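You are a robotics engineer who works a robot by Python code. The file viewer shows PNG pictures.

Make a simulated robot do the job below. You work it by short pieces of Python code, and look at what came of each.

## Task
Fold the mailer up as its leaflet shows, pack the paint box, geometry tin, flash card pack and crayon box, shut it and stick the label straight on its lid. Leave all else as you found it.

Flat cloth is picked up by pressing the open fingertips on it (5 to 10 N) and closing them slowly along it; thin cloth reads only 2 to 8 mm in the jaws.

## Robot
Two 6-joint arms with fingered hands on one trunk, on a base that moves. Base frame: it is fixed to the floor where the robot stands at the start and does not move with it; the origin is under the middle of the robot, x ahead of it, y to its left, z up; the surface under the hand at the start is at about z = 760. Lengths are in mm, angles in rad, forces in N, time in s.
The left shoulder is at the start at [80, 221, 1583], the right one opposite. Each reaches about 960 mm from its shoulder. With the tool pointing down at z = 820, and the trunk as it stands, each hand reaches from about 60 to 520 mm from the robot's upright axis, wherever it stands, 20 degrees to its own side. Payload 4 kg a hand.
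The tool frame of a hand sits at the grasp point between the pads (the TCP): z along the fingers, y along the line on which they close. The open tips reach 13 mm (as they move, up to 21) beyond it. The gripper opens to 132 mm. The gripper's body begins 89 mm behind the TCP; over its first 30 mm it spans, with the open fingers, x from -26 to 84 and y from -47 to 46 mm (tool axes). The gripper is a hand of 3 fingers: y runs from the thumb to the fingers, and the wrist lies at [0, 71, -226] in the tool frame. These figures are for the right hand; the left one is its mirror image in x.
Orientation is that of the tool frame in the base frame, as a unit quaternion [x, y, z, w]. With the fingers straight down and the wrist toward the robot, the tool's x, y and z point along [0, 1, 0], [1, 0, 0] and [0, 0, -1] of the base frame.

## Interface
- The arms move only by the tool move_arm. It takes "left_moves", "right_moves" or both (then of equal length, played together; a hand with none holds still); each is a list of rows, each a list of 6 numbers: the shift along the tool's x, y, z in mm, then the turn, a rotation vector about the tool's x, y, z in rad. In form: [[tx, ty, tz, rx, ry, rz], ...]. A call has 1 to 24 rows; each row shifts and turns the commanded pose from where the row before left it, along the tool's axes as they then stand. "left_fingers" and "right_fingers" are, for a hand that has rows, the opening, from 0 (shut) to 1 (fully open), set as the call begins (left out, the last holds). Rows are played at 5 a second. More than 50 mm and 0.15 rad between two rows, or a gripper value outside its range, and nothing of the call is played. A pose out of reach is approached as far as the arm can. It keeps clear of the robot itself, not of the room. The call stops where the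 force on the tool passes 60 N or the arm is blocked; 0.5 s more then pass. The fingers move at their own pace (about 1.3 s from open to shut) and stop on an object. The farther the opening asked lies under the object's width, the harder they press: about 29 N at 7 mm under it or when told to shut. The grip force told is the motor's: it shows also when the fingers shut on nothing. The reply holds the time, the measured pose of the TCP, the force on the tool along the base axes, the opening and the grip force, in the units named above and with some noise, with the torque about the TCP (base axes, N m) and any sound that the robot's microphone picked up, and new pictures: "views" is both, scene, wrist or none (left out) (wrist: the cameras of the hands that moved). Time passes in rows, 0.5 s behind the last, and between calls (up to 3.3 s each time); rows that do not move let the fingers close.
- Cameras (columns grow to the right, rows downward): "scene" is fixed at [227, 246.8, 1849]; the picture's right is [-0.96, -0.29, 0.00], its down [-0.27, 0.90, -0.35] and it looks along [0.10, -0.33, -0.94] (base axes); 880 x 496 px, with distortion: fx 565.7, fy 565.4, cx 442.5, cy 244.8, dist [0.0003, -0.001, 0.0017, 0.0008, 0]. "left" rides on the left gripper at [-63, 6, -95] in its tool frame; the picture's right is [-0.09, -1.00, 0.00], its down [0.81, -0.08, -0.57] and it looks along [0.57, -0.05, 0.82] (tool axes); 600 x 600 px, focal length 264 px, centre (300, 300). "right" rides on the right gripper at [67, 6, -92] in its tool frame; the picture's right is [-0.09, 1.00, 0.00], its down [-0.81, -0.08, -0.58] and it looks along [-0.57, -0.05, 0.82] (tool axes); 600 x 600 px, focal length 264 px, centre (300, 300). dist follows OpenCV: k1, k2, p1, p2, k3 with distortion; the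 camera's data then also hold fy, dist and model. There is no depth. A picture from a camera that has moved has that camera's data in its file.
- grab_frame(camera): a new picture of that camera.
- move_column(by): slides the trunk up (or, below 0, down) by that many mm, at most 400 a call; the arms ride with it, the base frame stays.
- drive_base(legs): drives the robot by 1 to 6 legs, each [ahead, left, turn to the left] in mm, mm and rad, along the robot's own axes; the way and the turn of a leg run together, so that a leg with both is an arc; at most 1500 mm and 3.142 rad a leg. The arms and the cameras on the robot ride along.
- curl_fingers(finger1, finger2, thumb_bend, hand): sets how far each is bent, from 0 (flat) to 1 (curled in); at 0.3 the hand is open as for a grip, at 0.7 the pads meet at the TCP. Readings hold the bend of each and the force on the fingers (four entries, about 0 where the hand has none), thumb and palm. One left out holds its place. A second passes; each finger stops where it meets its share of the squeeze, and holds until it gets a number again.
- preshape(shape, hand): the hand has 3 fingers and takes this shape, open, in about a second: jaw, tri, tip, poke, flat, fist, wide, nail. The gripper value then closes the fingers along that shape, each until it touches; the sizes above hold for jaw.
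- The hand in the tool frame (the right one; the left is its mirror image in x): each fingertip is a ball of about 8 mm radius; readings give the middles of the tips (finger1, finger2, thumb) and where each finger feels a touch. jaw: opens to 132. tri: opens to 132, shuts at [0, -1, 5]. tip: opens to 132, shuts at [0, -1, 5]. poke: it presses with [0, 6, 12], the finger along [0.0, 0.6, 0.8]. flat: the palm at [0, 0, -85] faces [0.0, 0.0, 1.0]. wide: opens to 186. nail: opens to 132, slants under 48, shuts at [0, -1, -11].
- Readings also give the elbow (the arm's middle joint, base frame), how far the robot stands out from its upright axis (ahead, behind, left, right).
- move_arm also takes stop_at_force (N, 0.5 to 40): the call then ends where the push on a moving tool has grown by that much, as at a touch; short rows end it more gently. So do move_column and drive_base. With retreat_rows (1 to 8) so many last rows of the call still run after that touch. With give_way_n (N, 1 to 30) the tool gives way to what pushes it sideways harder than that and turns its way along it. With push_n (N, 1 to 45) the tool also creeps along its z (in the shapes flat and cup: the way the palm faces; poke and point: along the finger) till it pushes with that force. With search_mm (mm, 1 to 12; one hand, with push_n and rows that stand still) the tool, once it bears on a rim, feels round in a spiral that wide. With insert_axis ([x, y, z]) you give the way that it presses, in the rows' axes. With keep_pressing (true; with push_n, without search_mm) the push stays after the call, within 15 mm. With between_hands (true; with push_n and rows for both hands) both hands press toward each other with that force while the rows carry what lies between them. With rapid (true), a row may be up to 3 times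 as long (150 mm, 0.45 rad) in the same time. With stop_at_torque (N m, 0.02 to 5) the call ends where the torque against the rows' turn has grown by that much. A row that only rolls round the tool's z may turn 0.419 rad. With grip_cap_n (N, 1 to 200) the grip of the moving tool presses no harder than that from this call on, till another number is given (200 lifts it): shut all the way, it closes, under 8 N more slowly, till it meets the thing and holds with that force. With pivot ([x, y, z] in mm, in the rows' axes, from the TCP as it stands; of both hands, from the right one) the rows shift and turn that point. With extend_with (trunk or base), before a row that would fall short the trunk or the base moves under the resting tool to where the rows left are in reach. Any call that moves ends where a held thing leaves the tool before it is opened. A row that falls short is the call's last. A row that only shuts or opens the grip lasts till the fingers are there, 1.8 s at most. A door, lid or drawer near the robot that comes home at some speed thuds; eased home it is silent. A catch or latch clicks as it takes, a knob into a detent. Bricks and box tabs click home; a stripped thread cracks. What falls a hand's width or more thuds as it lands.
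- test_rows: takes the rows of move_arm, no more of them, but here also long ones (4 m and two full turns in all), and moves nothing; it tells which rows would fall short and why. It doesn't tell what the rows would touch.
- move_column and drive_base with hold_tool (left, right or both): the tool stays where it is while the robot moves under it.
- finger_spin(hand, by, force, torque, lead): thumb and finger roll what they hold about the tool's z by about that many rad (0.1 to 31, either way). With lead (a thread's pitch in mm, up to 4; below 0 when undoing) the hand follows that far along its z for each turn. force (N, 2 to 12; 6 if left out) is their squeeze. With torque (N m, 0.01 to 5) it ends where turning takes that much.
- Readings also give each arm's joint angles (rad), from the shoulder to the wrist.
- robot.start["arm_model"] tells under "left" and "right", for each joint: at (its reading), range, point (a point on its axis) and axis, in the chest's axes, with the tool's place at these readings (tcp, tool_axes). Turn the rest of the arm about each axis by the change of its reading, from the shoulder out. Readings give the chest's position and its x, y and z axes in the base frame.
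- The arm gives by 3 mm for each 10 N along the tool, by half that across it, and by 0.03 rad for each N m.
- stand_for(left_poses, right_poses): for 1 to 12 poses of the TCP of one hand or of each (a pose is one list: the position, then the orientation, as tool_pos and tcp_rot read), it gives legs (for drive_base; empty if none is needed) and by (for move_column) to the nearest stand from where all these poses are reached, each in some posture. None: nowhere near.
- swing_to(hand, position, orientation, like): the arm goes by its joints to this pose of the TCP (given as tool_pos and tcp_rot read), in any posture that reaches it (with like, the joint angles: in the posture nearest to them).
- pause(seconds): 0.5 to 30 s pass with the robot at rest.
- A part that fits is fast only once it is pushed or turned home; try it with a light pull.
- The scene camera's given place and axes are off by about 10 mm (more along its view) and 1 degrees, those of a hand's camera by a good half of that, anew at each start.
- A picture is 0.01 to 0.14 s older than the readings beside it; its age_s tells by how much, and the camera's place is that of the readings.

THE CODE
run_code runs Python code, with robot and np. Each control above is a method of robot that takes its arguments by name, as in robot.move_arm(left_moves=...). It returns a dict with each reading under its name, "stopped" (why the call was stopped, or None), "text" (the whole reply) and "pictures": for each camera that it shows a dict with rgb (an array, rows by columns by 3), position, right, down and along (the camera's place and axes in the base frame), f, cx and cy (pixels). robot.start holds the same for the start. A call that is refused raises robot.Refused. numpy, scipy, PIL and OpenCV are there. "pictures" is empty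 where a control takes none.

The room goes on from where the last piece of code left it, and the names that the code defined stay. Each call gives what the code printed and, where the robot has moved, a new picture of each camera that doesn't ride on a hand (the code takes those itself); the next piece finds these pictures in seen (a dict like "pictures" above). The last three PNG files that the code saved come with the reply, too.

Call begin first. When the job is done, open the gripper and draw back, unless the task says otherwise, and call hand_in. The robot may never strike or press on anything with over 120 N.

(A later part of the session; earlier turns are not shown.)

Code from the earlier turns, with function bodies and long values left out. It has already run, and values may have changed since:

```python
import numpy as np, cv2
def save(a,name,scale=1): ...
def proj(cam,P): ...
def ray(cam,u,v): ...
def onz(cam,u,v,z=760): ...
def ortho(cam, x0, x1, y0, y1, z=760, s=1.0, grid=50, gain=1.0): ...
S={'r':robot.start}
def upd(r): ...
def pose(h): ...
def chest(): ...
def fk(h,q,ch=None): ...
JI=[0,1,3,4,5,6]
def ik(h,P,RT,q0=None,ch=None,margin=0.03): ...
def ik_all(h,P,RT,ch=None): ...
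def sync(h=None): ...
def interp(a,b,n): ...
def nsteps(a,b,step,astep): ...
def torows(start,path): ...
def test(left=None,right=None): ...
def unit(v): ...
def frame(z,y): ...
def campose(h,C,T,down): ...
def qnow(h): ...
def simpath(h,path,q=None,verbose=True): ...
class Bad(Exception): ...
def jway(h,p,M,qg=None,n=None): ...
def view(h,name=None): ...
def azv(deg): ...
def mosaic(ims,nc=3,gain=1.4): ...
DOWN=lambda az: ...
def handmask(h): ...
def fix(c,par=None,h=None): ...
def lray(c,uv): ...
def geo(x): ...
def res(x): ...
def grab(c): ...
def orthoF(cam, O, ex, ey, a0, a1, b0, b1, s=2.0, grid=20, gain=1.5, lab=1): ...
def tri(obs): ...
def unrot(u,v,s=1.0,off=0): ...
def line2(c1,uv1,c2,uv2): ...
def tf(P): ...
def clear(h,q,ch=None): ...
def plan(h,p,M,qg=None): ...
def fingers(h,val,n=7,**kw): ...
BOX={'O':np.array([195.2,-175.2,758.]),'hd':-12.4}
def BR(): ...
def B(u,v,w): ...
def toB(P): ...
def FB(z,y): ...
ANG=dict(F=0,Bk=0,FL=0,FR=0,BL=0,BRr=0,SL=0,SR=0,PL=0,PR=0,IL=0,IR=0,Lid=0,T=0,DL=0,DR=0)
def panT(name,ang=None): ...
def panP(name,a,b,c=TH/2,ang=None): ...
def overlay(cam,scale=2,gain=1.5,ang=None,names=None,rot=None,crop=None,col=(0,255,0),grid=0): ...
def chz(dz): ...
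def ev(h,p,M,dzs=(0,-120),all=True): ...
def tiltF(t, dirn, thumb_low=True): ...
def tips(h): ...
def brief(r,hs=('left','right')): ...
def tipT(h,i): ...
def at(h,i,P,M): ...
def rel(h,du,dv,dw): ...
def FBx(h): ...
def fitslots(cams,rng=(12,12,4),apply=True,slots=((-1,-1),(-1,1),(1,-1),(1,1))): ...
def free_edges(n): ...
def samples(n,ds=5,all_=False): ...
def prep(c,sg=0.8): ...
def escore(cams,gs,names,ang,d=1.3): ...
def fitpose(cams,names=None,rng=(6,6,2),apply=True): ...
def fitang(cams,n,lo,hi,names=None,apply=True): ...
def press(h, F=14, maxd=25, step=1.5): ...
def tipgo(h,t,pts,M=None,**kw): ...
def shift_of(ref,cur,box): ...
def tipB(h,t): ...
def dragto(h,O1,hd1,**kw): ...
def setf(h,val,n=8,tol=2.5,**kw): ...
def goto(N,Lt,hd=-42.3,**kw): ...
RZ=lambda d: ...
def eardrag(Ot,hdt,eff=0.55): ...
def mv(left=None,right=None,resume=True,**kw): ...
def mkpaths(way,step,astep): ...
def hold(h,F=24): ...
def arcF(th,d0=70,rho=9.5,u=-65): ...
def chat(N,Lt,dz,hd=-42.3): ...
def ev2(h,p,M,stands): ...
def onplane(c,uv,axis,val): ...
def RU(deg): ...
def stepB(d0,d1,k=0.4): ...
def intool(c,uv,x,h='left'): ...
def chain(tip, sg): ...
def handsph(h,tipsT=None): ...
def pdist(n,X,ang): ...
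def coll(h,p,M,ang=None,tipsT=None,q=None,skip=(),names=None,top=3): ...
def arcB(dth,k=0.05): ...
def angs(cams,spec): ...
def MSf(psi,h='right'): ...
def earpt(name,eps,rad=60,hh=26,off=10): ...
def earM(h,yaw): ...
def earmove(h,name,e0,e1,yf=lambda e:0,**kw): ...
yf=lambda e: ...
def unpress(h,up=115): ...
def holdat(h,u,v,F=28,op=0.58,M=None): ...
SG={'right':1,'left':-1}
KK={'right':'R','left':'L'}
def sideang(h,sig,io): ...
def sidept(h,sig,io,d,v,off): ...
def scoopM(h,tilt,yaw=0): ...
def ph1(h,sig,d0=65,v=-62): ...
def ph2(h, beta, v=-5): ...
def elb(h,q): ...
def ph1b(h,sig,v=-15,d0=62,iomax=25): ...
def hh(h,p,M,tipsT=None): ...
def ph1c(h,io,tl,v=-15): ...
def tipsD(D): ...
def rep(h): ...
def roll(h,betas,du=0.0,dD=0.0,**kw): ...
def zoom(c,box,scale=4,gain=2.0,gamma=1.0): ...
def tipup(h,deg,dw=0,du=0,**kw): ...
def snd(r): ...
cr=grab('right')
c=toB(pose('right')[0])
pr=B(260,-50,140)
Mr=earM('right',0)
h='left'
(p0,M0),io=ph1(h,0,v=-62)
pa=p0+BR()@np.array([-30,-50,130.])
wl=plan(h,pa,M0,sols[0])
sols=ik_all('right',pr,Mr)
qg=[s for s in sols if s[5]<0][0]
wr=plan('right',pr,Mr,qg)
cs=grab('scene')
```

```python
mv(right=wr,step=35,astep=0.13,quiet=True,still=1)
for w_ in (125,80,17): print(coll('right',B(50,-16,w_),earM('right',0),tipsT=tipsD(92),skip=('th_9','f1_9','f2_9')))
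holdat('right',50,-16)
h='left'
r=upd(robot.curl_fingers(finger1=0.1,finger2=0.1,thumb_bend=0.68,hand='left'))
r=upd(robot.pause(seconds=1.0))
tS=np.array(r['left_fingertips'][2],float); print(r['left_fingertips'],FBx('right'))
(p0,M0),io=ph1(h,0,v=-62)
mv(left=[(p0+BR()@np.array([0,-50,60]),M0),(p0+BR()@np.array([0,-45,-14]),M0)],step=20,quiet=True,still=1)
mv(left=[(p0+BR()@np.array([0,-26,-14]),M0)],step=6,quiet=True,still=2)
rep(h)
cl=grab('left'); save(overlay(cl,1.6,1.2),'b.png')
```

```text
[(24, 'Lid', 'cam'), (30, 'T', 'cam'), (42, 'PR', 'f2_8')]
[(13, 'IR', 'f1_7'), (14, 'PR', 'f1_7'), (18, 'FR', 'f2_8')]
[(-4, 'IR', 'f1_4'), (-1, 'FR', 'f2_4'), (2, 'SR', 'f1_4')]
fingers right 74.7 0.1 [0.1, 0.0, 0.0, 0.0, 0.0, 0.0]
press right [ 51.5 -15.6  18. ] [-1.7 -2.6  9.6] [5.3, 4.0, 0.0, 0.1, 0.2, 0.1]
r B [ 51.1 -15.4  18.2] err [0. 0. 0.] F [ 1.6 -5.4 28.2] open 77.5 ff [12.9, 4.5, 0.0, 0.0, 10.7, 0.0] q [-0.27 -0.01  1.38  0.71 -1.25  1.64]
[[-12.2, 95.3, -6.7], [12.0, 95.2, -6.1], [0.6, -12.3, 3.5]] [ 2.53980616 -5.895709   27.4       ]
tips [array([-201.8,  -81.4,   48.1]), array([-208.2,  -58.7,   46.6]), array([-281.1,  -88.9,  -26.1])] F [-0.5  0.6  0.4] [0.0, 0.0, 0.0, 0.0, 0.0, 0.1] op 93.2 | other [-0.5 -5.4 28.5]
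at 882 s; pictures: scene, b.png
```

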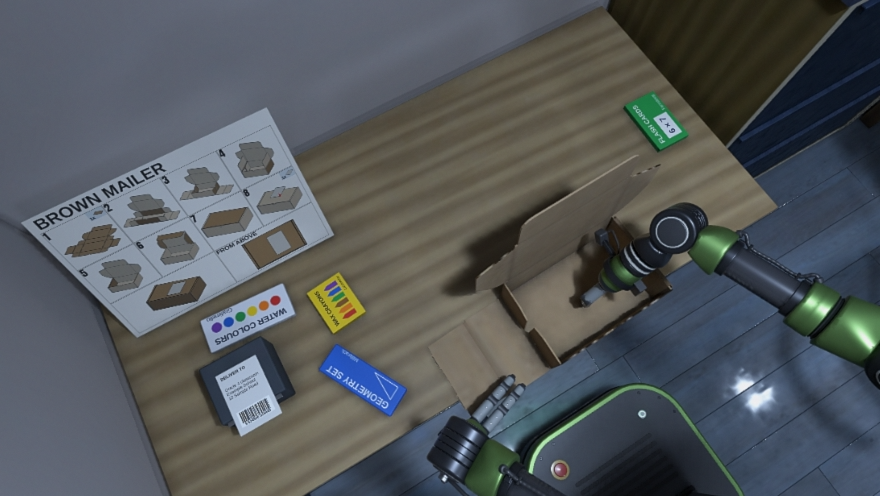

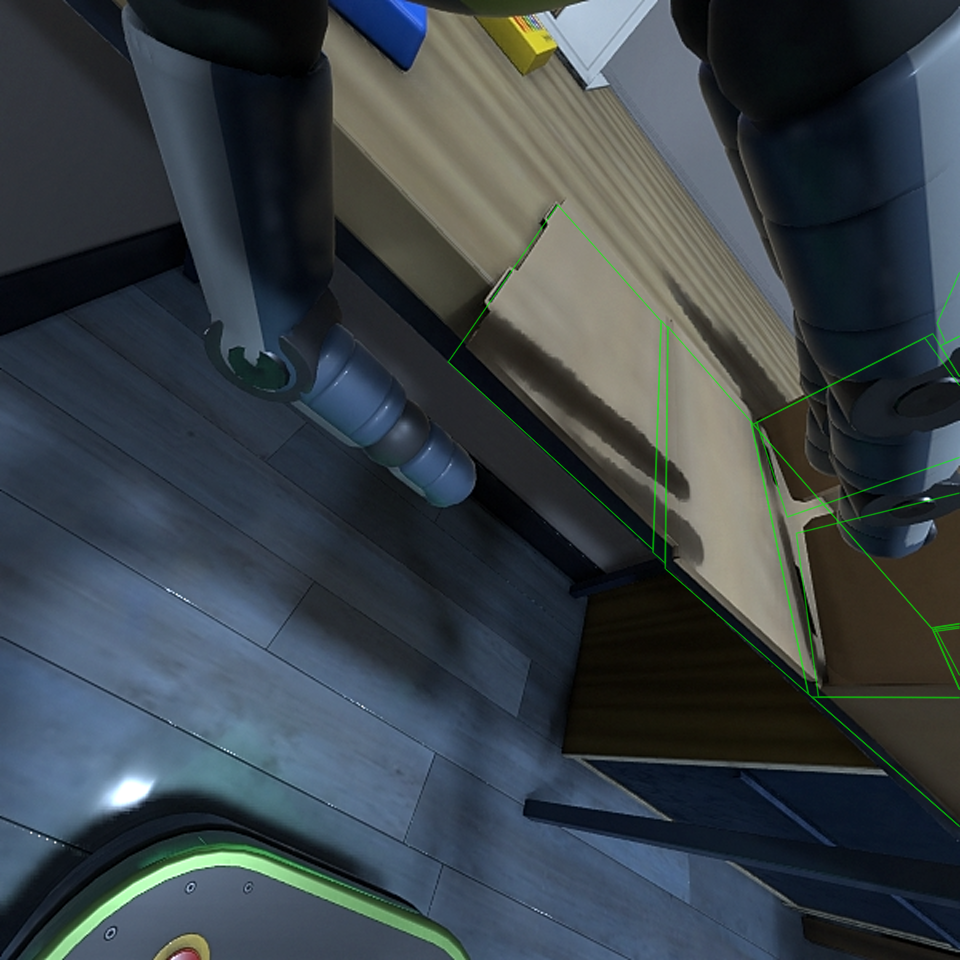

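```python
cs=grab('scene'); cr=grab('right'); x=fitpose([cs],names=['base','SL','PL','IL','F','T'],apply=False)
print(S['r'].get('right_touch'))
save(overlay(cr,1.6,1.5),'a.png')
```

```text
pose fit [-0.42  0.28 -0.45] [ 57.  -95.8 759. ] -41.46
[[11.6, 48.3, 13.8], [-10.6, 47.5, 14.1], [1.6, -51.5, 15.0]]
at 882 s; pictures: a.png
```

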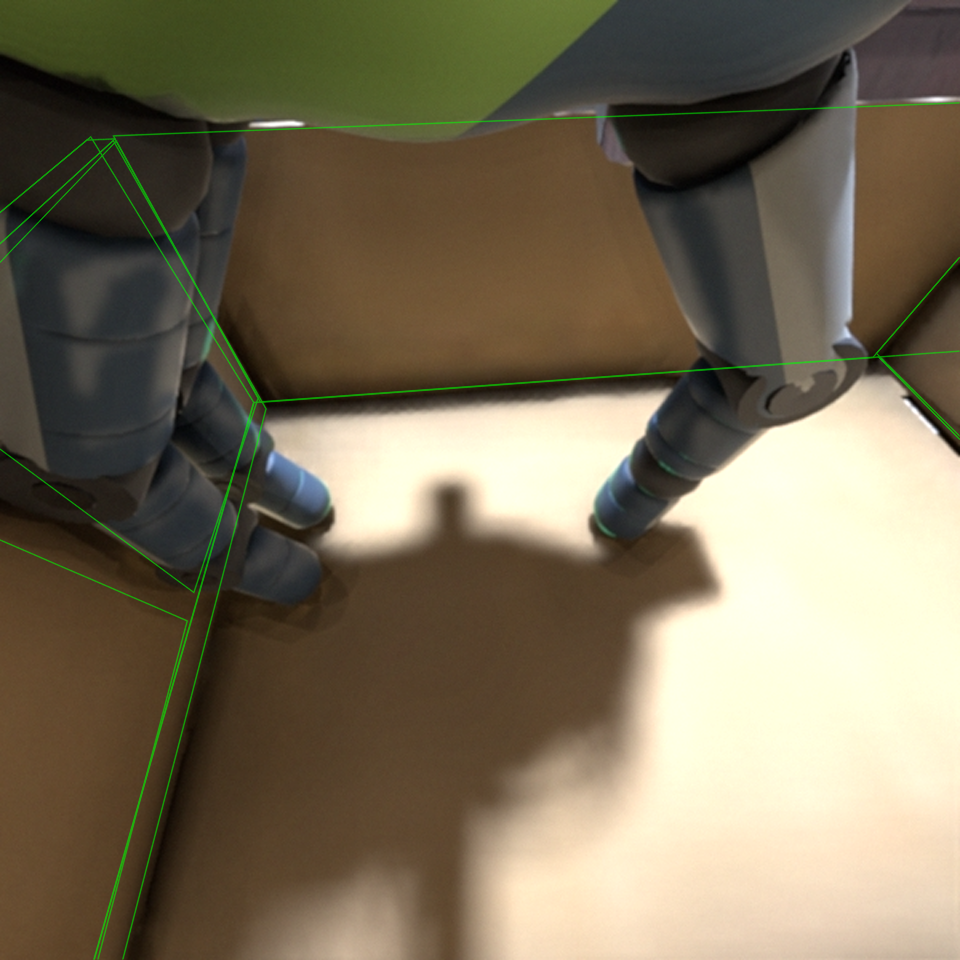

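```python
BOX['hd']-=0.35
h='left'; M=scoopM(h,38,15)
tipgo(h,tS,[(-280,-60,-22)],M,step=5,stop_at_force=3)
tipgo(h,tS,[(-280,-60,10),(-277,-60,16),(-275,-15,17)],M,step=8)
w=[ph1b(h,s_,iomax=18)[0] for s_ in (10,16,22,28,34,40,48,54,60,66,72,78,84,90)]
mv(left=w,step=10,quiet=True,still=2); rep(h)
cl=grab('left'); save(overlay(cl,1.6,1.5,ang=sideang(h,90,14)),'b.png')
for io in (30,60): print(hh(h,*ph1c(h,io,38)))
```

```text
l tip [-278.2  -59.4  -20.4] F [-0.5  0.7  0.5] [0.1, 0.0, 0.1, 0.0, 0.1, 0.1] | other F [ 0.  -5.9 25.8]
l tip [-274.7  -14.6   17. ] F [-1.3 -0.2 -0.5] [0.0, 0.0, 0.0, 0.1, 0.6, 0.0] | other F [ 1.  -6.4 27.8]
tips [array([-42.4,  -7.7, 210.6]), array([-48.8,  15. , 208.9]), array([-119.5,  -15.6,  140.1])] F [-1.9  0.7  0. ] [0.1, 0.1, 0.0, 0.0, 2.1, 0.1] op 89.8 | other [ 1.1 -6.2 27.5]
(53, 'f1_9', 'body')
(27, 'f1_9', 'body')
at 894 s; pictures: scene, b.png
```

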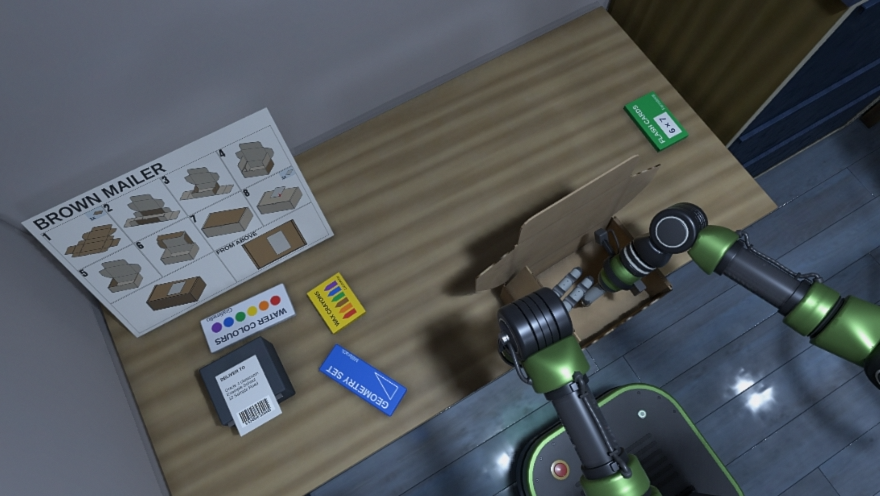

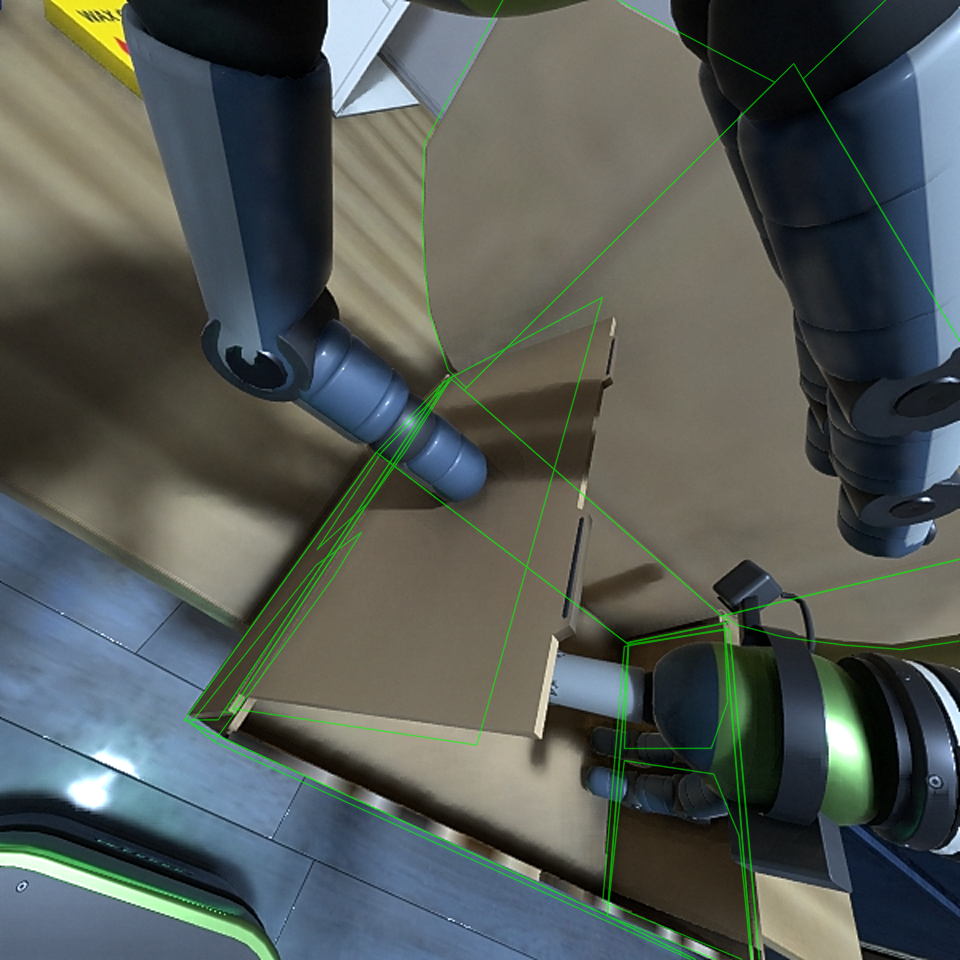

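```python
mv(left=[ph1c(h,io,38) for io in (30,45,60)],step=8,quiet=True,still=1); rep(h)
r=upd(robot.curl_fingers(finger1=0.42,finger2=0.42,hand='left')); print(r['left_fingertips'])
ok=[hh(h,*ph1c(h,io,38)) for io in (75,90,98)]; print(ok)
assert min(o[0] for o in ok)>5
mv(left=[ph1c(h,io,38) for io in (75,90,98)],step=8,quiet=True,still=2); rep(h)
cl=grab('left'); save(overlay(cl,1.6,1.5,ang=sideang(h,90,98)),'b.png')
w=[ph1c(h,io,38) for io in (85,70,55,40)]
w+=[at(h,tS,B(*sidept(h,s_,35,48,-15,12)),scoopM(h,38,15)) for s_ in (85,75,65,55,45,35)]
mv(left=w,step=10,quiet=True,still=2); rep(h)
cl=grab('left'); save(overlay(cl,1.6,1.5,ang=sideang(h,68,53)),'c.png')
```

```text
tips [array([-11.9,  -7. , 195.3]), array([-18.3,  15.7, 193.6]), array([-89. , -15.1, 125.3])] F [-2.8 -0.1  1.8] [0.0, 0.0, 0.0, 0.1, 2.5, 0.0] op 88.6 | other [ 0.6 -6.5 28.3]
[[-11.6, 61.0, 6.6], [11.4, 61.0, 5.7], [-0.1, -8.1, 1.5]]
[(23, 'f1_9', 'palm'), (16, 'f1_9', 'palm'), (15, 'f1_9', 'palm')]
tips [array([-25.9, -15.1, 130.9]), array([-31.9,   8.5, 132.4]), array([-79.4, -17.2,  97.9])] F [-0.2  0.4  2.4] [0.1, 0.0, 0.1, 0.0, 2.4, 0.0] op 47.7 | other [ 0.5 -6.4 28.1]
tips [array([-172.7,  -14.2,  136. ]), array([-179.4,    9.5,  136.1]), array([-226.6,  -15.7,  101.5])] F [0.5 0.5 2.5] [1.1, 1.0, 0.1, 0.0, 0.0, 0.0] op 48.2 | other [ 0.6 -5.6 27.9]
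at 905 s; pictures: scene, b.png, c.png
```

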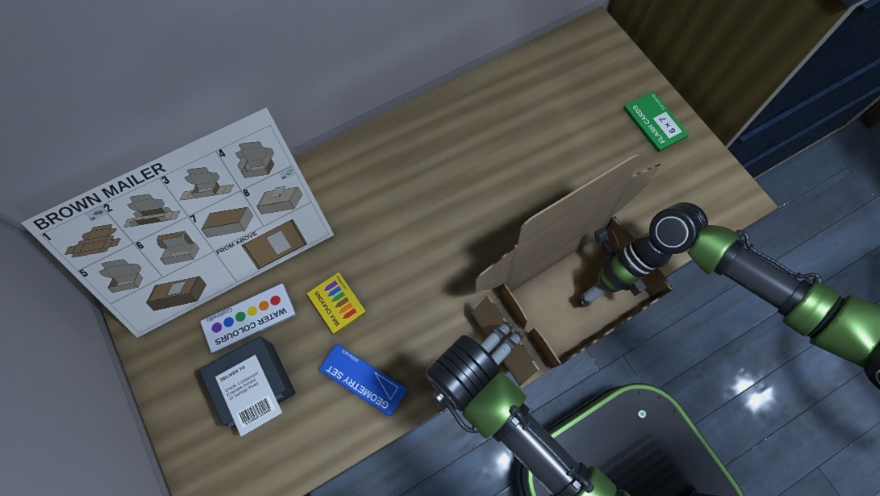

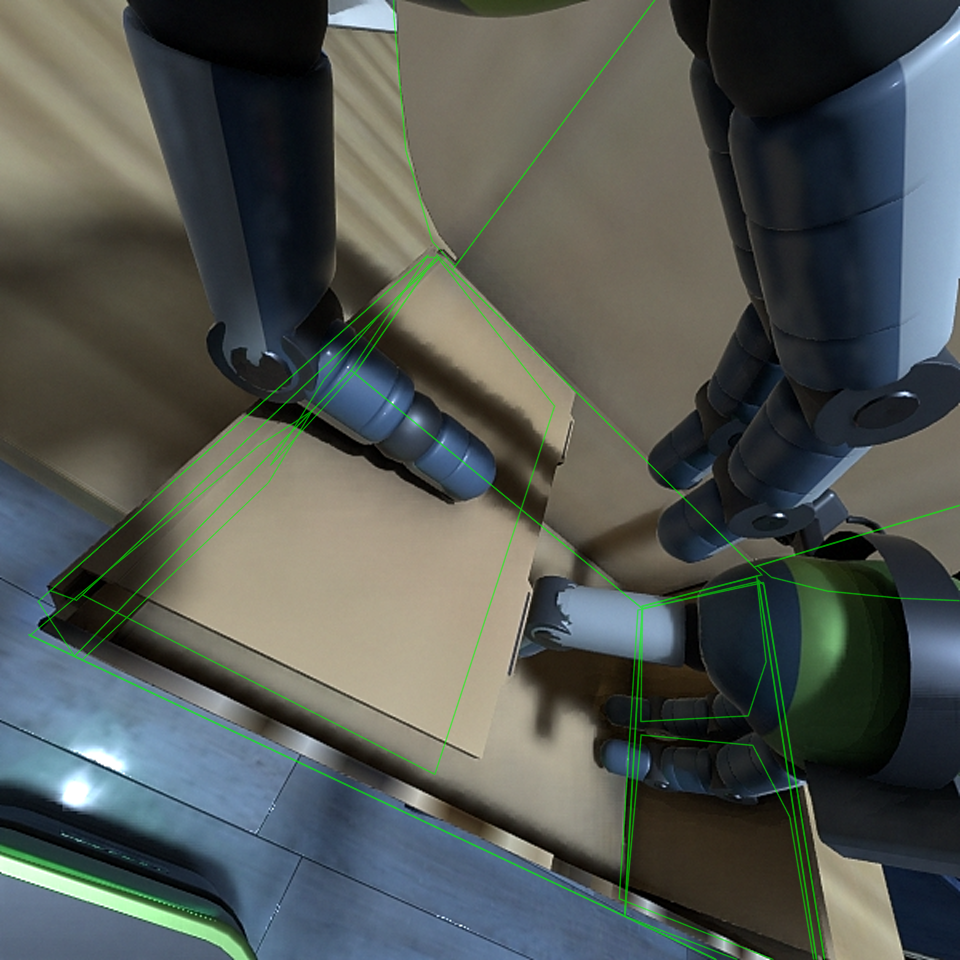

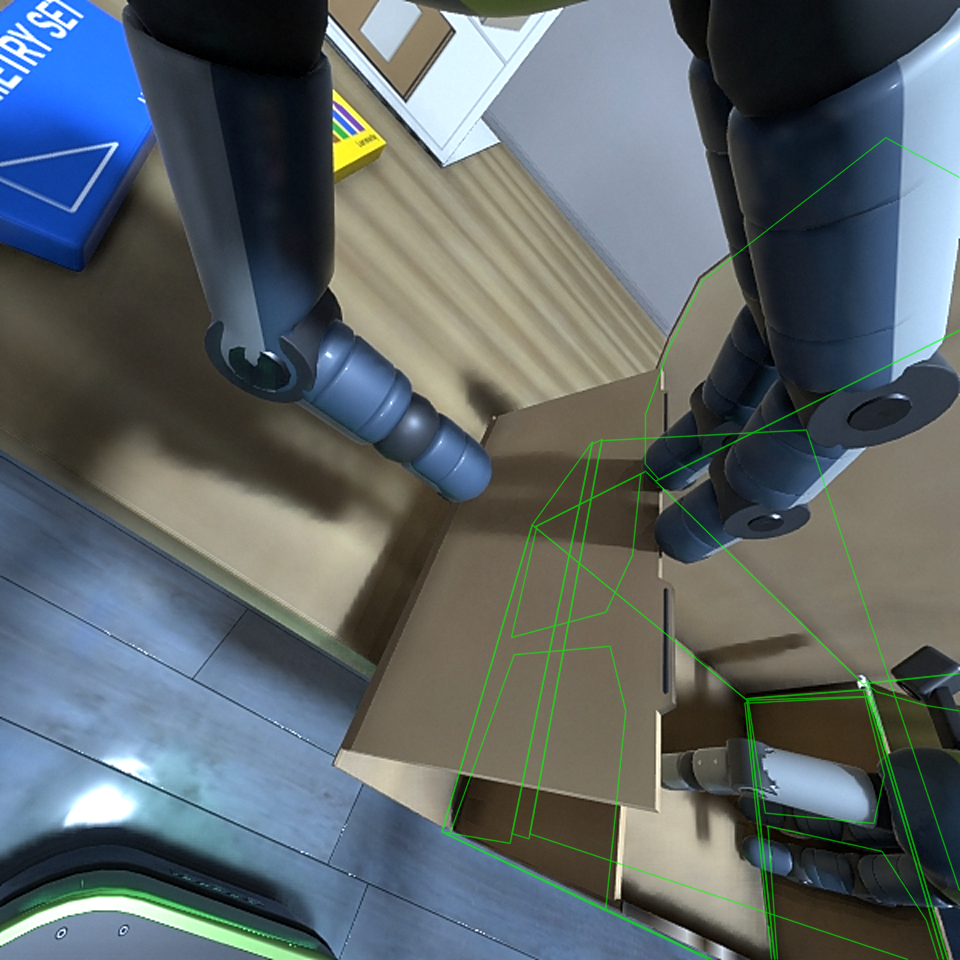

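```python
mv(left=[rel(h,12,0,22),rel(h,12,0,45),rel(h,-25,0,50)],step=8,quiet=True,still=2); rep(h)
cl=grab('left'); cs=grab('scene')
def fitside(h,cams,sr=(20,90),ir=(0,100)):
    best=[]; gs=[prep(c,1.0) for c in cams]; k=KK[h]
    for sg in np.arange(sr[0],sr[1],2.):
        for io in np.arange(ir[0],ir[1],3.):
            best.append((float(escore(cams,gs,['S'+k,'I'+k],sideang(h,sg,io),1.6)),sg,io))
    best.sort(reverse=True); print(best[:4]); return best[0][1:]
sg,io=fitside(h,[cl,cs])
save(overlay(cl,1.6,1.5,ang=sideang(h,sg,io)),'c.png'); save(overlay(cs,4,1.5,ang=sideang(h,sg,io),crop=(420,220,640,430)),'a.png')
```

```text
l B [-208.5  -14.   129.2] err [ 36.4  -0.3 -25.5] F [ 0.9 -0.5 -0.9] open 49.2 ff [0.0, 0.0, 0.0, 0.1, 0.0, 0.1] q [ 0.2  -0.13  1.82 -0.04 -1.7  -1.5 ]
  >> ['stopped in row 6 (left hand): the held thing left the tool; the commanded pose is now the measured one']
tips [array([-197.8,  -16.3,  184.3]), array([-205.6,    7.2,  183.4]), array([-252.5,  -17.9,  148.5])] F [ 0.4 -0.4  0.2] [0.0, 0.0, 0.0, 0.0, 0.1, 0.1] op 49.1 | other [ 1.3 -6.3 27.5]
[(140.55296325683594, np.float64(52.0), np.float64(39.0)), (136.83929443359375, np.float64(50.0), np.float64(42.0)), (133.74908447265625, np.float64(56.0), np.float64(30.0)), (133.51556396484375, np.float64(54.0), np.float64(33.0))]
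at 908 s; pictures: scene, c.png, a.png
```

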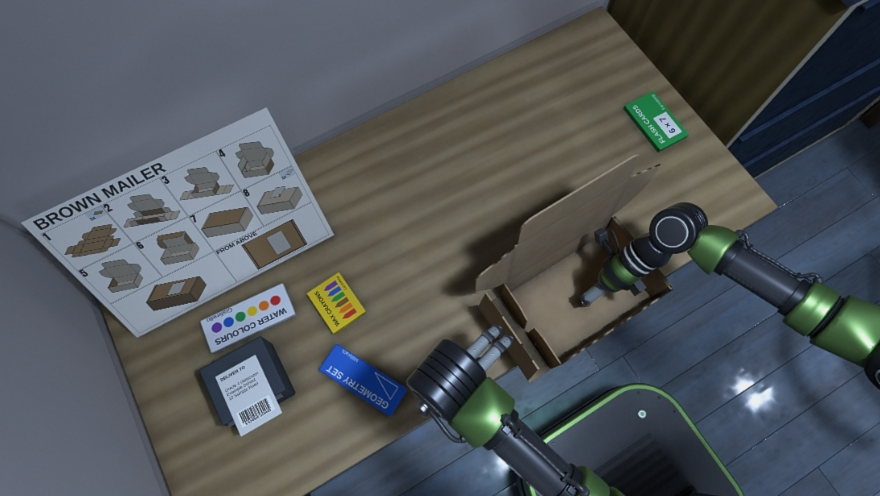

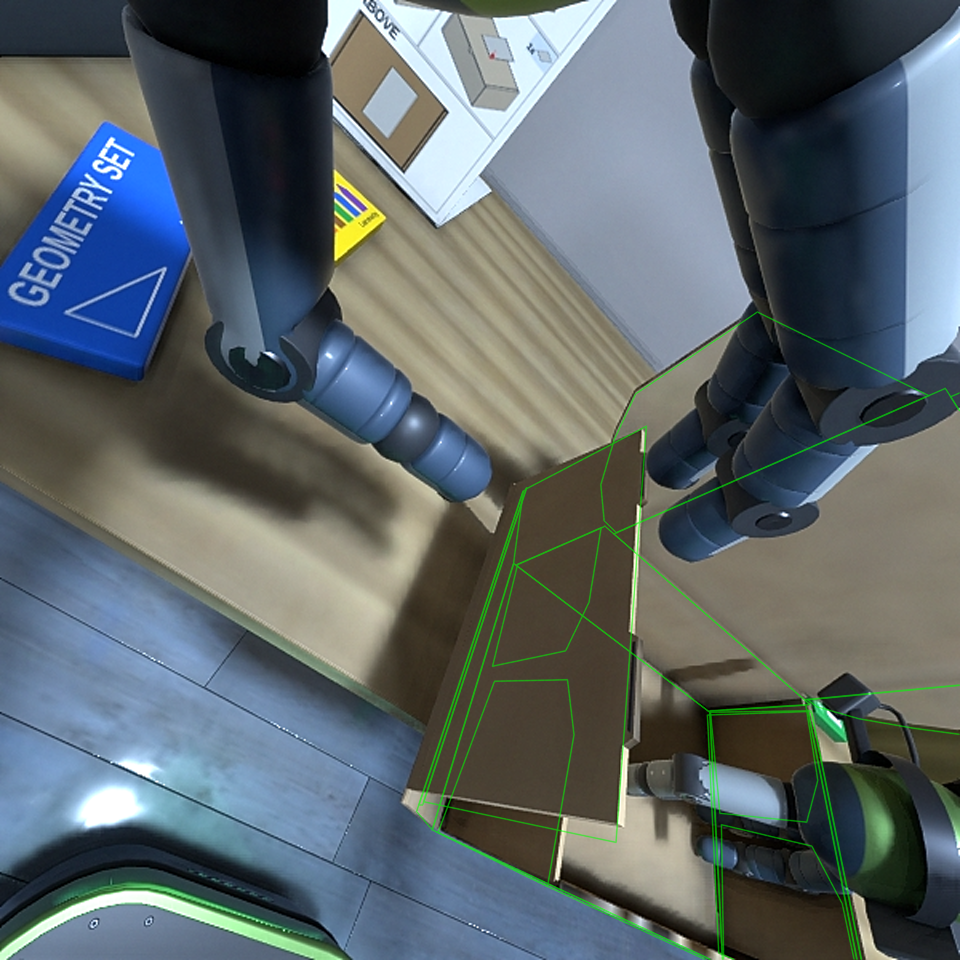

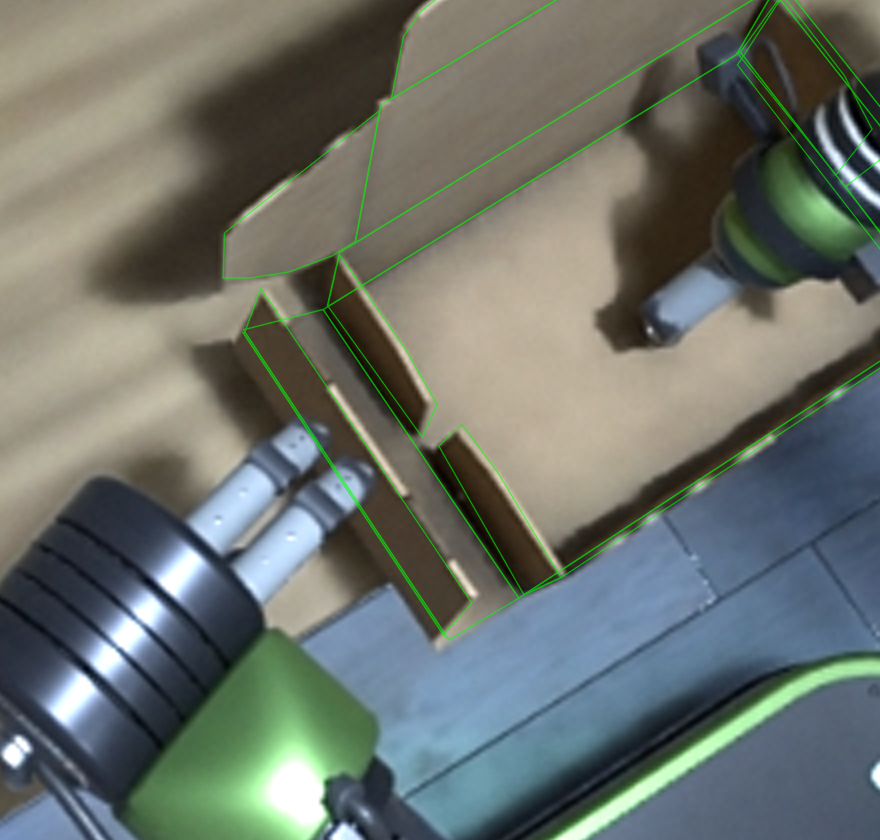

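```python
ANG.update(SL=48,PL=23,IL=23)
(pA,MA),D,tl=ph2(h,55)
mv(left=[rel(h,-20,0,0)],quiet=True)
setf(h,(D-17)/132)
off=lambda du,dw:(pA+BR()@np.array([SG[h]*du,0,dw]),MA)
print(coll(h,*off(125,-12)),coll(h,*off(108,-12)))
mv(left=[off(130,10),off(125,-12)],step=15,astep=0.08,quiet=True)
mv(left=[off(100,-12),off(75,-4),off(50,0),off(25,0),off(1,0)],step=8,quiet=True,still=2); rep(h)
def roll(h,betas,du=0.0,dD=0.0,**kw):
    for be in betas:
        (p_,M_),D,tl=ph2(h,be); val=max(0,(D+dD-17)/132); a={h:[(p_+BR()@np.array([SG[h]*du,0,0]),M_)]}
        if abs(val*132-S['r'][h+'_opening'])>4: a[h[0]+'f']=val
        r=mv(step=4,astep=0.06,quiet=True,still=2,**a,**kw)
        print(be,round(D,1),end=' '); rep(h)
print(hh(h,*ph2(h,100)[0],tipsD(81)),hh(h,*ph2(h,145)[0],tipsD(58)))
roll(h,[70,85,100],du=1)
cl=grab('left'); save(overlay(cl,1.6,1.5,ang=sideang(h,90,100)),'b.png')
```

```text
fingers left 72.7 0.1 [0.1, 0.0, 0.0, 0.0, 0.1, 0.1]
[(16, 'IL', 'f2_9'), (41, 'table', 'th_9'), (47, 'PL', 'f2_9')] [(-1, 'IL', 'f2_9'), (41, 'table', 'th_9'), (43, 'PL', 'f2_9')]
tips [array([-85.4, -17.6, 133. ]), array([-85. ,   6.8, 133. ]), array([-141.8,   -5.1,   63. ])] F [-1.5  0.3  0.4] [0.0, 0.3, 0.0, 0.0, 1.2, 0.0] op 73.3 | other [ 1.  -5.5 28.4]
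(33, 'f2_9', 'th_4') (23, 'f2_4', 'th_4')
70 87.7 tips [array([-72.2, -17.8, 121. ]), array([-71. ,   7.3, 121.9]), array([-140.5,   -5.4,   62.6])] F [-1.  -0.7  0.5] [0.0, 0.9, 0.1, 0.1, 0.0, 0.0] op 73.3 | other [ 0.5 -5.5 27.2]
85 84.4 tips [array([-78.5, -17.2, 101.7]), array([-75.8,   7. , 102.3]), array([-136.8,   -5.5,   68.5])] F [-5.  -0.4  2.9] [1.6, 0.0, 0.1, 0.0, 3.3, 0.1] op 52.6 | other [ 1.1 -5.2 27.5]
100 81.0 tips [array([-64.3, -17.6,  90.3]), array([-64.3,   6.3,  90.6]), array([-140.1,   -6. ,   62.9])] F [-0.3 -0.3  1.4] [1.0, 0.4, 0.0, 0.1, 0.1, 0.0] op 64.3 | other [ 0.1 -6.5 27.8]
at 922 s; pictures: scene, b.png
```

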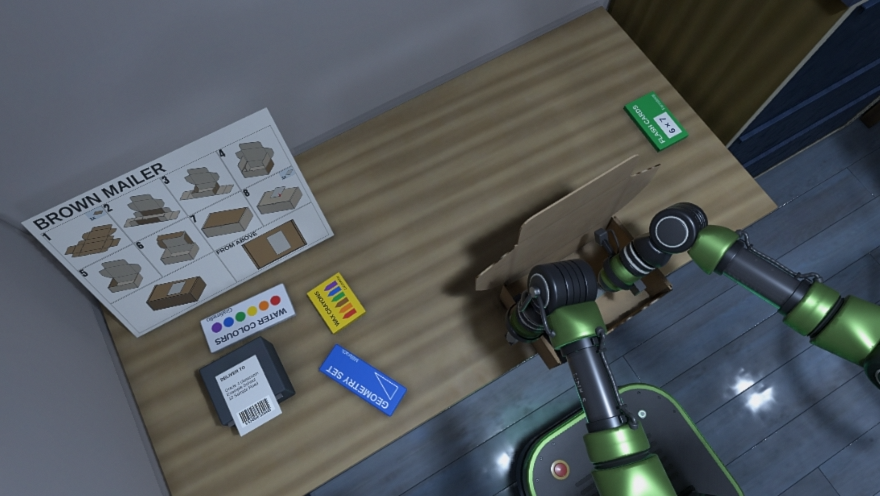

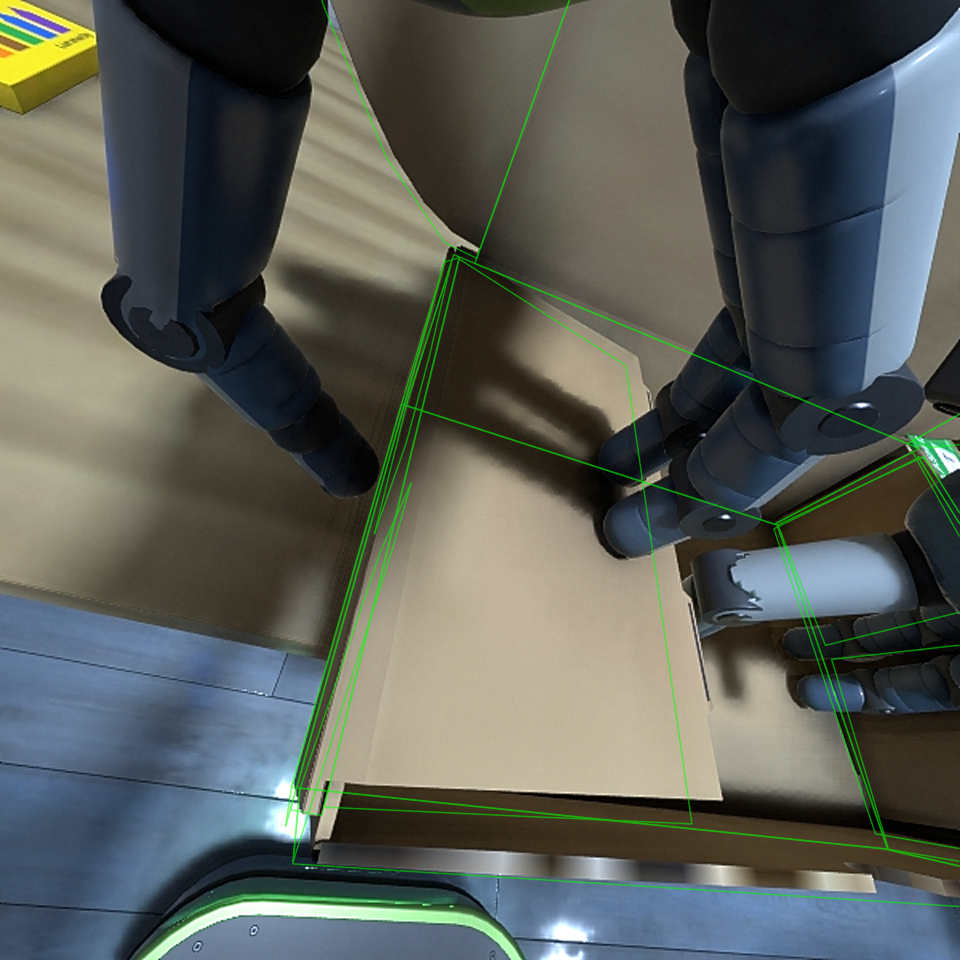

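```python
roll(h,[113,124,133,141,148,154,160],du=0.5)
cl=grab('left'); save(overlay(cl,1.6,1.6,ang=sideang(h,90,160)),'b.png')
cr=grab('right'); save(zoom(cr,(440,120,600,350),4,2.0,0.8),'a.png')
```

```text
113 76.8 tips [array([-70.2, -17.9,  70.3]), array([-69.2,   6.5,  70.7]), array([-136.9,   -6.2,   55. ])] F [-2.2 -0.8  3.4] [0.7, 0.7, 0.0, 0.1, 2.1, 0.0] op 53.4 | other [-0.2 -4.5 27.1]
124 71.9 tips [array([-68.1, -16.7,  60.1]), array([-69.1,   7.8,  60.1]), array([-138.1,   -4.6,   50.9])] F [-0.8  0.3  3.4] [1.4, 0.8, 0.1, 0.1, 0.6, 0.0] op 53.2 | other [ 0.  -5.5 28.2]
l B [-106.1   -5.2   57.8] err [-0.3 -0.2  2.5] F [-0.7  0.3  0.8] open 61.4 ff [0.9, 0.6, 0.0, 0.0, 0.0, 0.0] q [-0.44  0.05  1.44 -0.55 -1.76 -1.15]
  >> ['stopped in row 4 (left hand): the held thing left the tool; the commanded pose is now the measured one']
133 66.9 tips [array([-66.6, -17.5,  52. ]), array([-66.6,   6.6,  52.5]), array([-144.8,   -5.5,   46.8])] F [0.5 0.2 0.2] [0.7, 1.0, 0.1, 0.0, 0.0, 0.0] op 60.8 | other [ 1.1 -4.5 28.2]
141 61.7 tips [array([-74.4, -17.1,  46.1]), array([-75. ,   7. ,  45.1]), array([-137.5,   -5.1,   46.1])] F [-1.7  0.1  0.2] [1.2, 1.1, 0.0, 0.0, 3.2, 0.0] op 47.5 | other [ 0.8 -6.4 28.1]
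148 56.2 tips [array([-82.9, -16.7,  39. ]), array([-82.6,   7.3,  38.5]), array([-138.9,   -5.5,   38.2])] F [-1.5 -0.9  2.9] [1.0, 0.6, 0.0, 0.1, 2.0, 0.0] op 40.2 | other [-0.2 -5.7 27.5]
154 51.1 tips [array([-88.5, -17.6,  38.2]), array([-89.7,   6.7,  37.6]), array([-138.4,   -5. ,   38.8])] F [-1.4  0.4  2.3] [0.5, 0.7, 0.0, 0.1, 3.2, 0.1] op 34.6 | other [-0.7 -5.6 27.4]
160 45.7 tips [array([-94.2, -17.6,  33.5]), array([-93.7,   5.7,  33.2]), array([-138. ,   -5.3,   33.7])] F [-1.9 -0.2  3.2] [0.6, 0.7, 0.1, 0.0, 3.1, 0.0] op 28.1 | other [ 0.5 -6.  28.4]
at 933 s; pictures: scene, b.png, a.png
```

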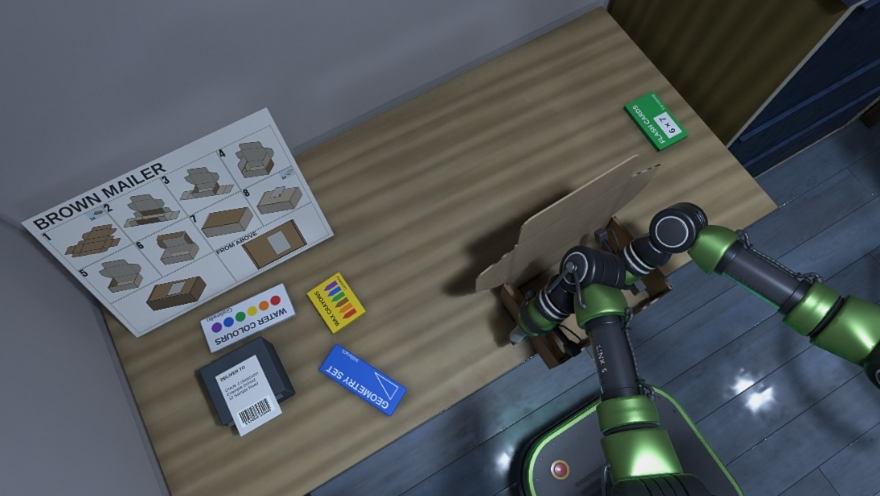

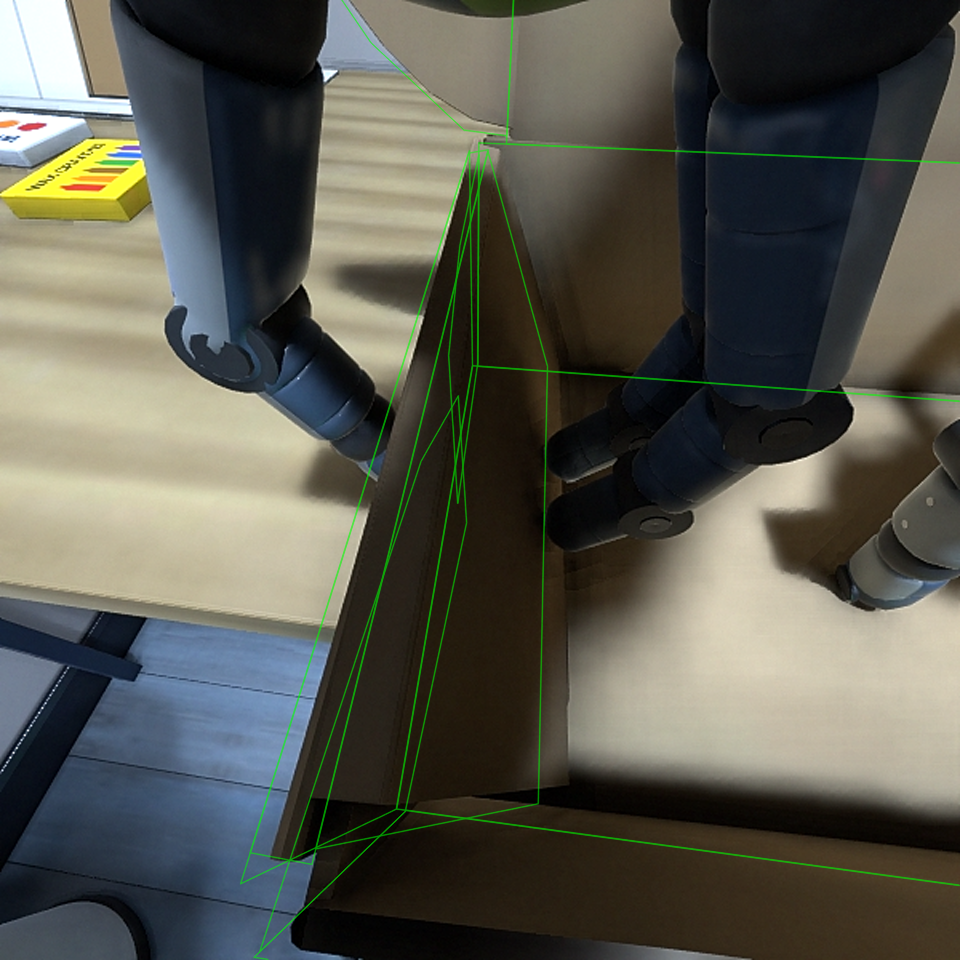

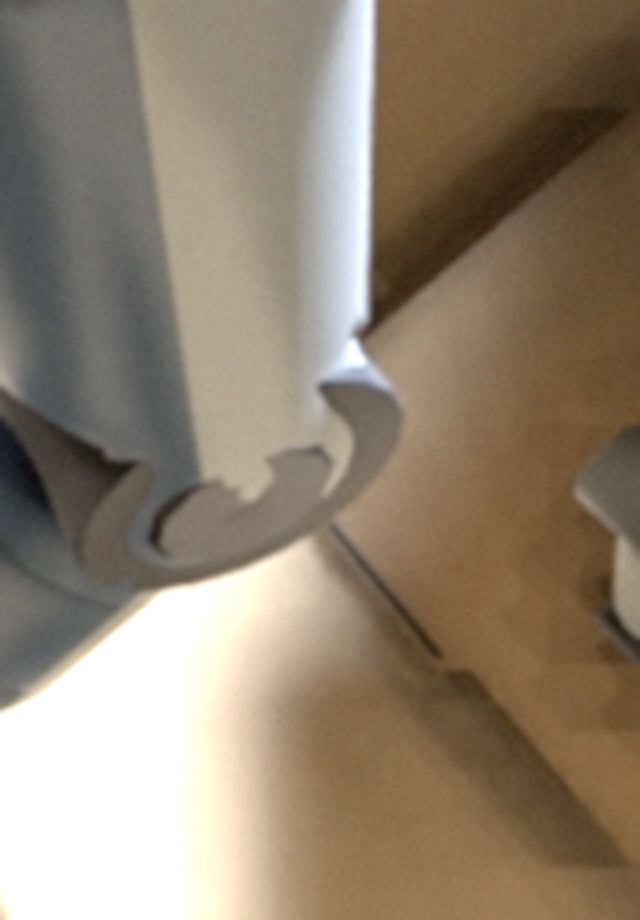

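```python
r=upd(robot.move_arm(left_moves=[[0]*6]*5,left_fingers=0.0,grip_cap_n=15)); rep(h); snd(r)
for k in range(9):
    f=FBx(h); du=float(np.clip(f[0]*0.2,-1.6,1.6)); dw=float(np.clip((f[2]+2.5)*0.25,-1,1.2))
    r=tipup(h,2.0 if k<5 else 0.0,dw,du); snd(r)
    if k==3: r=upd(robot.move_arm(left_moves=[[0]*6]*4,left_fingers=0.0,grip_cap_n=25)); rep(h); snd(r)
    if S['r'][h+'_opening']<12.8: break
cr=grab('right'); save(zoom(cr,(440,120,600,350),4,2.0,0.8),'a.png')
```

```text
tips [array([-96.7, -17.4,  31.4]), array([-97.7,   6.7,  32.5]), array([-136.5,   -5.6,   32.5])] F [-5.2  0.1 -0.2] [4.1, 4.1, 0.0, 0.1, 13.8, 0.1] op 26.8 | other [ 2.  -5.8 28.2]
tips [array([-97.8, -16.3,  32.8]), array([-98.5,   7.7,  32.8]), array([-136.1,   -5.1,   32.2])] F [-6.2 -0.2 -0.6] [3.7, 3.9, 0.1, 0.0, 13.2, 0.0] op 26.0 | other [ 1.9 -4.9 27.2]
tips [array([-98.7, -17. ,  33.5]), array([-99.3,   7. ,  33.4]), array([-136.6,   -5.1,   31.8])] F [-4.4  1.2 -0.7] [3.4, 3.5, 0.0, 0.1, 12.1, 0.0] op 25.4 | other [ 1.  -5.9 27.3]
tips [array([-100.5,  -16.5,   34.9]), array([-99.9,   7.5,  34. ]), array([-137.3,   -4.1,   31.2])] F [-3.   0.2 -0.5] [3.8, 3.7, 0.0, 0.0, 11.2, 0.0] op 25.2 | other [ 0.7 -5.8 28.6]
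tips [array([-100.2,  -16. ,   37.2]), array([-99.7,   8. ,  36.4]), array([-136.9,   -3.7,   32.2])] F [-0.7 -0.7 -0.6] [3.8, 4.5, 0.0, 0.0, 11.3, 0.1] op 23.7 | other [ 0.9 -6.  28.7]
tips [array([-102.6,  -16.1,   36.8]), array([-102. ,    8. ,   37.2]), array([-136. ,   -4.7,   32.4])] F [-2.9 -1.4 -0.5] [8.7, 8.3, 0.0, 0.0, 20.2, 0.0] op 22.2 | other [ 1.  -6.4 28.2]
tips [array([-103.9,  -17.3,   38.7]), array([-104.8,    6.3,   38.9]), array([-136. ,   -5.9,   34.8])] F [-3.4  1.8 -2.2] [7.9, 7.6, 0.1, 0.0, 19.5, 0.0] op 21.0 | other [ 1.  -5.7 29.2]
tips [array([-104.4,  -17.5,   38.4]), array([-105.4,    6.1,   38.7]), array([-136.6,   -6. ,   34.5])] F [-1.3  0.4 -2.4] [8.1, 7.8, 0.1, 0.0, 18.6, 0.0] op 20.9 | other [ 0.8 -5.4 28.8]
tips [array([-104.2,  -16.8,   38.1]), array([-105.2,    6.8,   38.4]), array([-136.3,   -5.3,   34.2])] F [-2.2  1.1 -1.9] [7.8, 7.7, 0.0, 0.1, 18.3, 0.0] op 20.3 | other [ 1.3 -6.4 29.9]
tips [array([-105.6,  -17. ,   39. ]), array([-105.2,    7.5,   38.9]), array([-134.9,   -4.3,   34.6])] F [-3.3  0.8 -2.1] [7.2, 7.6, 0.1, 0.0, 17.9, 0.0] op 20.0 | other [ 1.4 -4.9 29.2]
tips [array([-106.3,  -17. ,   38.7]), array([-105.9,    7.5,   38.6]), array([-135.6,   -4.3,   34.3])] F [-2.8  1.1 -2.1] [8.0, 8.3, 0.1, 0.1, 18.6, 0.1] op 19.7 | other [ 0.3 -5.5 28.9]
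at 945 s; pictures: scene, a.png
```

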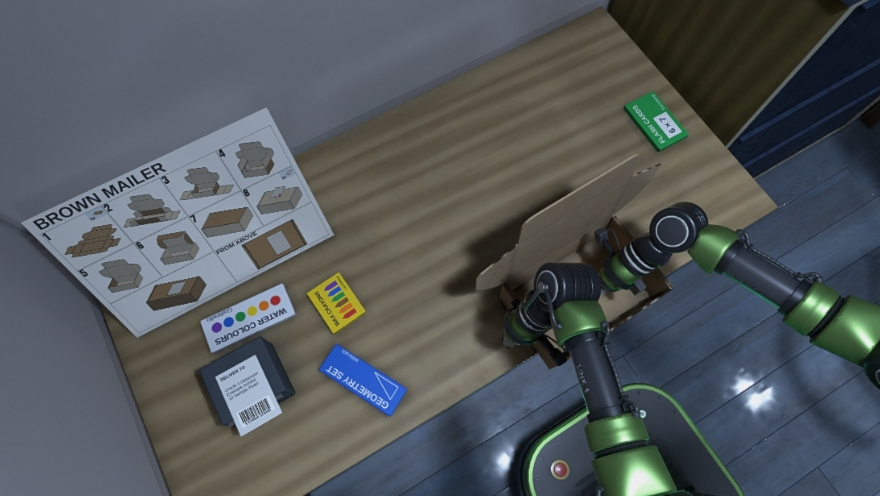

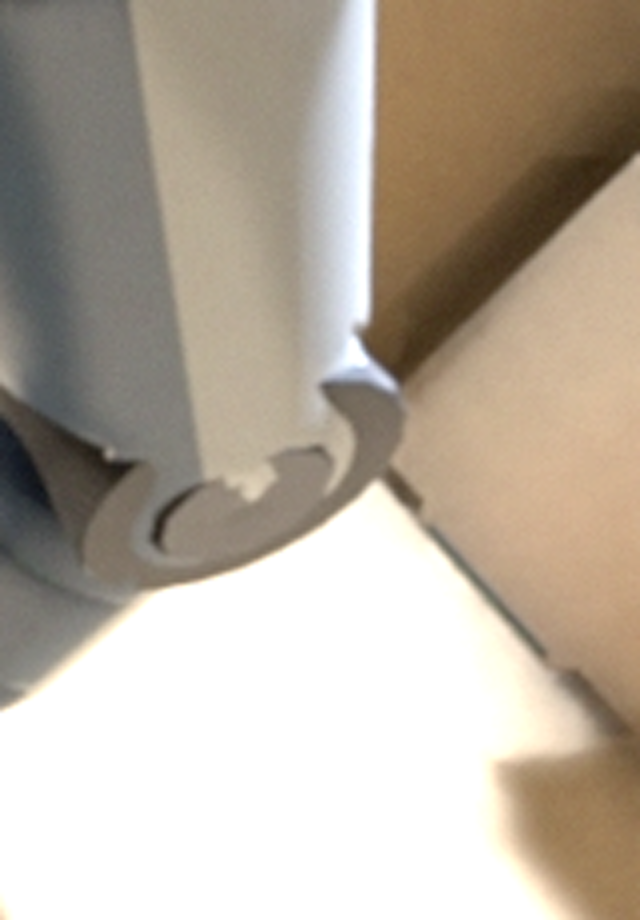

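```python
for k in range(8):
    f=FBx(h); du=float(np.clip(f[0]*0.2,-1.6,1.6)); dw=float(np.clip((f[2]+3.2)*0.25,-1,1.2))
    r=tipup(h,1.5 if k<4 else 0.0,dw,du); snd(r)
    if S['r'][h+'_opening']<12.8: break
    if k==1: r=upd(robot.move_arm(left_moves=[[0]*6]*4,left_fingers=0.0,grip_cap_n=35)); rep(h); snd(r)
cr=grab('right'); save(zoom(cr,(440,120,600,350),4,1.6,0.8),'a.png')
```

```text
tips [array([-107.3,  -16. ,   40.6]), array([-108.3,    8.2,   40. ]), array([-135.8,   -4. ,   35.4])] F [-2.3  1.5 -2.8] [7.6, 7.8, 0.0, 0.1, 18.2, 0.0] op 18.8 | other [ 1.5 -4.7 28.9]
tips [array([-108.1,  -17.7,   40.6]), array([-109. ,    6.5,   39.9]), array([-135.6,   -6. ,   35.8])] F [-0.6 -0.4 -3.8] [7.7, 8.1, 0.0, 0.1, 16.8, 0.0] op 18.7 | other [ 0.8 -5.2 28.9]
tips [array([-113.1,  -17.2,   40.9]), array([-113.8,    6.4,   40.6]), array([-136.3,   -5.7,   36.5])] F [-3.3 -0.  -4. ] [7.9, 8.5, 0.1, 0.1, 19.7, 0.0] op 15.5 | other [ 1.6 -4.2 29.6]
tips [array([-115. ,  -17.1,   40.1]), array([-115.2,    7. ,   40.6]), array([-136.3,   -4.2,   37.2])] F [-5.5  1.7 -3.6] [8.6, 9.1, 0.0, 0.1, 23.0, 0.0] op 13.7 | other [ 2.8 -3.6 28.8]
tips [array([-114. ,  -16.3,   40.1]), array([-114.6,    7.9,   39.7]), array([-134.7,   -3.5,   35.8])] F [-2.1  0.  -3.5] [9.3, 10.0, 0.1, 0.0, 22.1, 0.1] op 13.7 | other [ 2.7 -4.1 29.1]
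tips [array([-114.2,  -16.4,   40.2]), array([-113.7,    7.9,   39.5]), array([-135. ,   -3.5,   35.9])] F [-1.   0.3 -3.7] [9.7, 10.4, 0.1, 0.0, 21.4, 0.0] op 13.0 | other [ 2.1 -3.4 28.3]
tips [array([-114.4,  -16.4,   40.4]), array([-114. ,    7.9,   39.7]), array([-134.4,   -3.9,   36. ])] F [-1.3  0.7 -4.5] [9.0, 11.3, 0.0, 0.0, 22.3, 0.0] op 11.6 | other [ 2.2 -4.2 28.3]
at 952 s; pictures: scene, a.png
```

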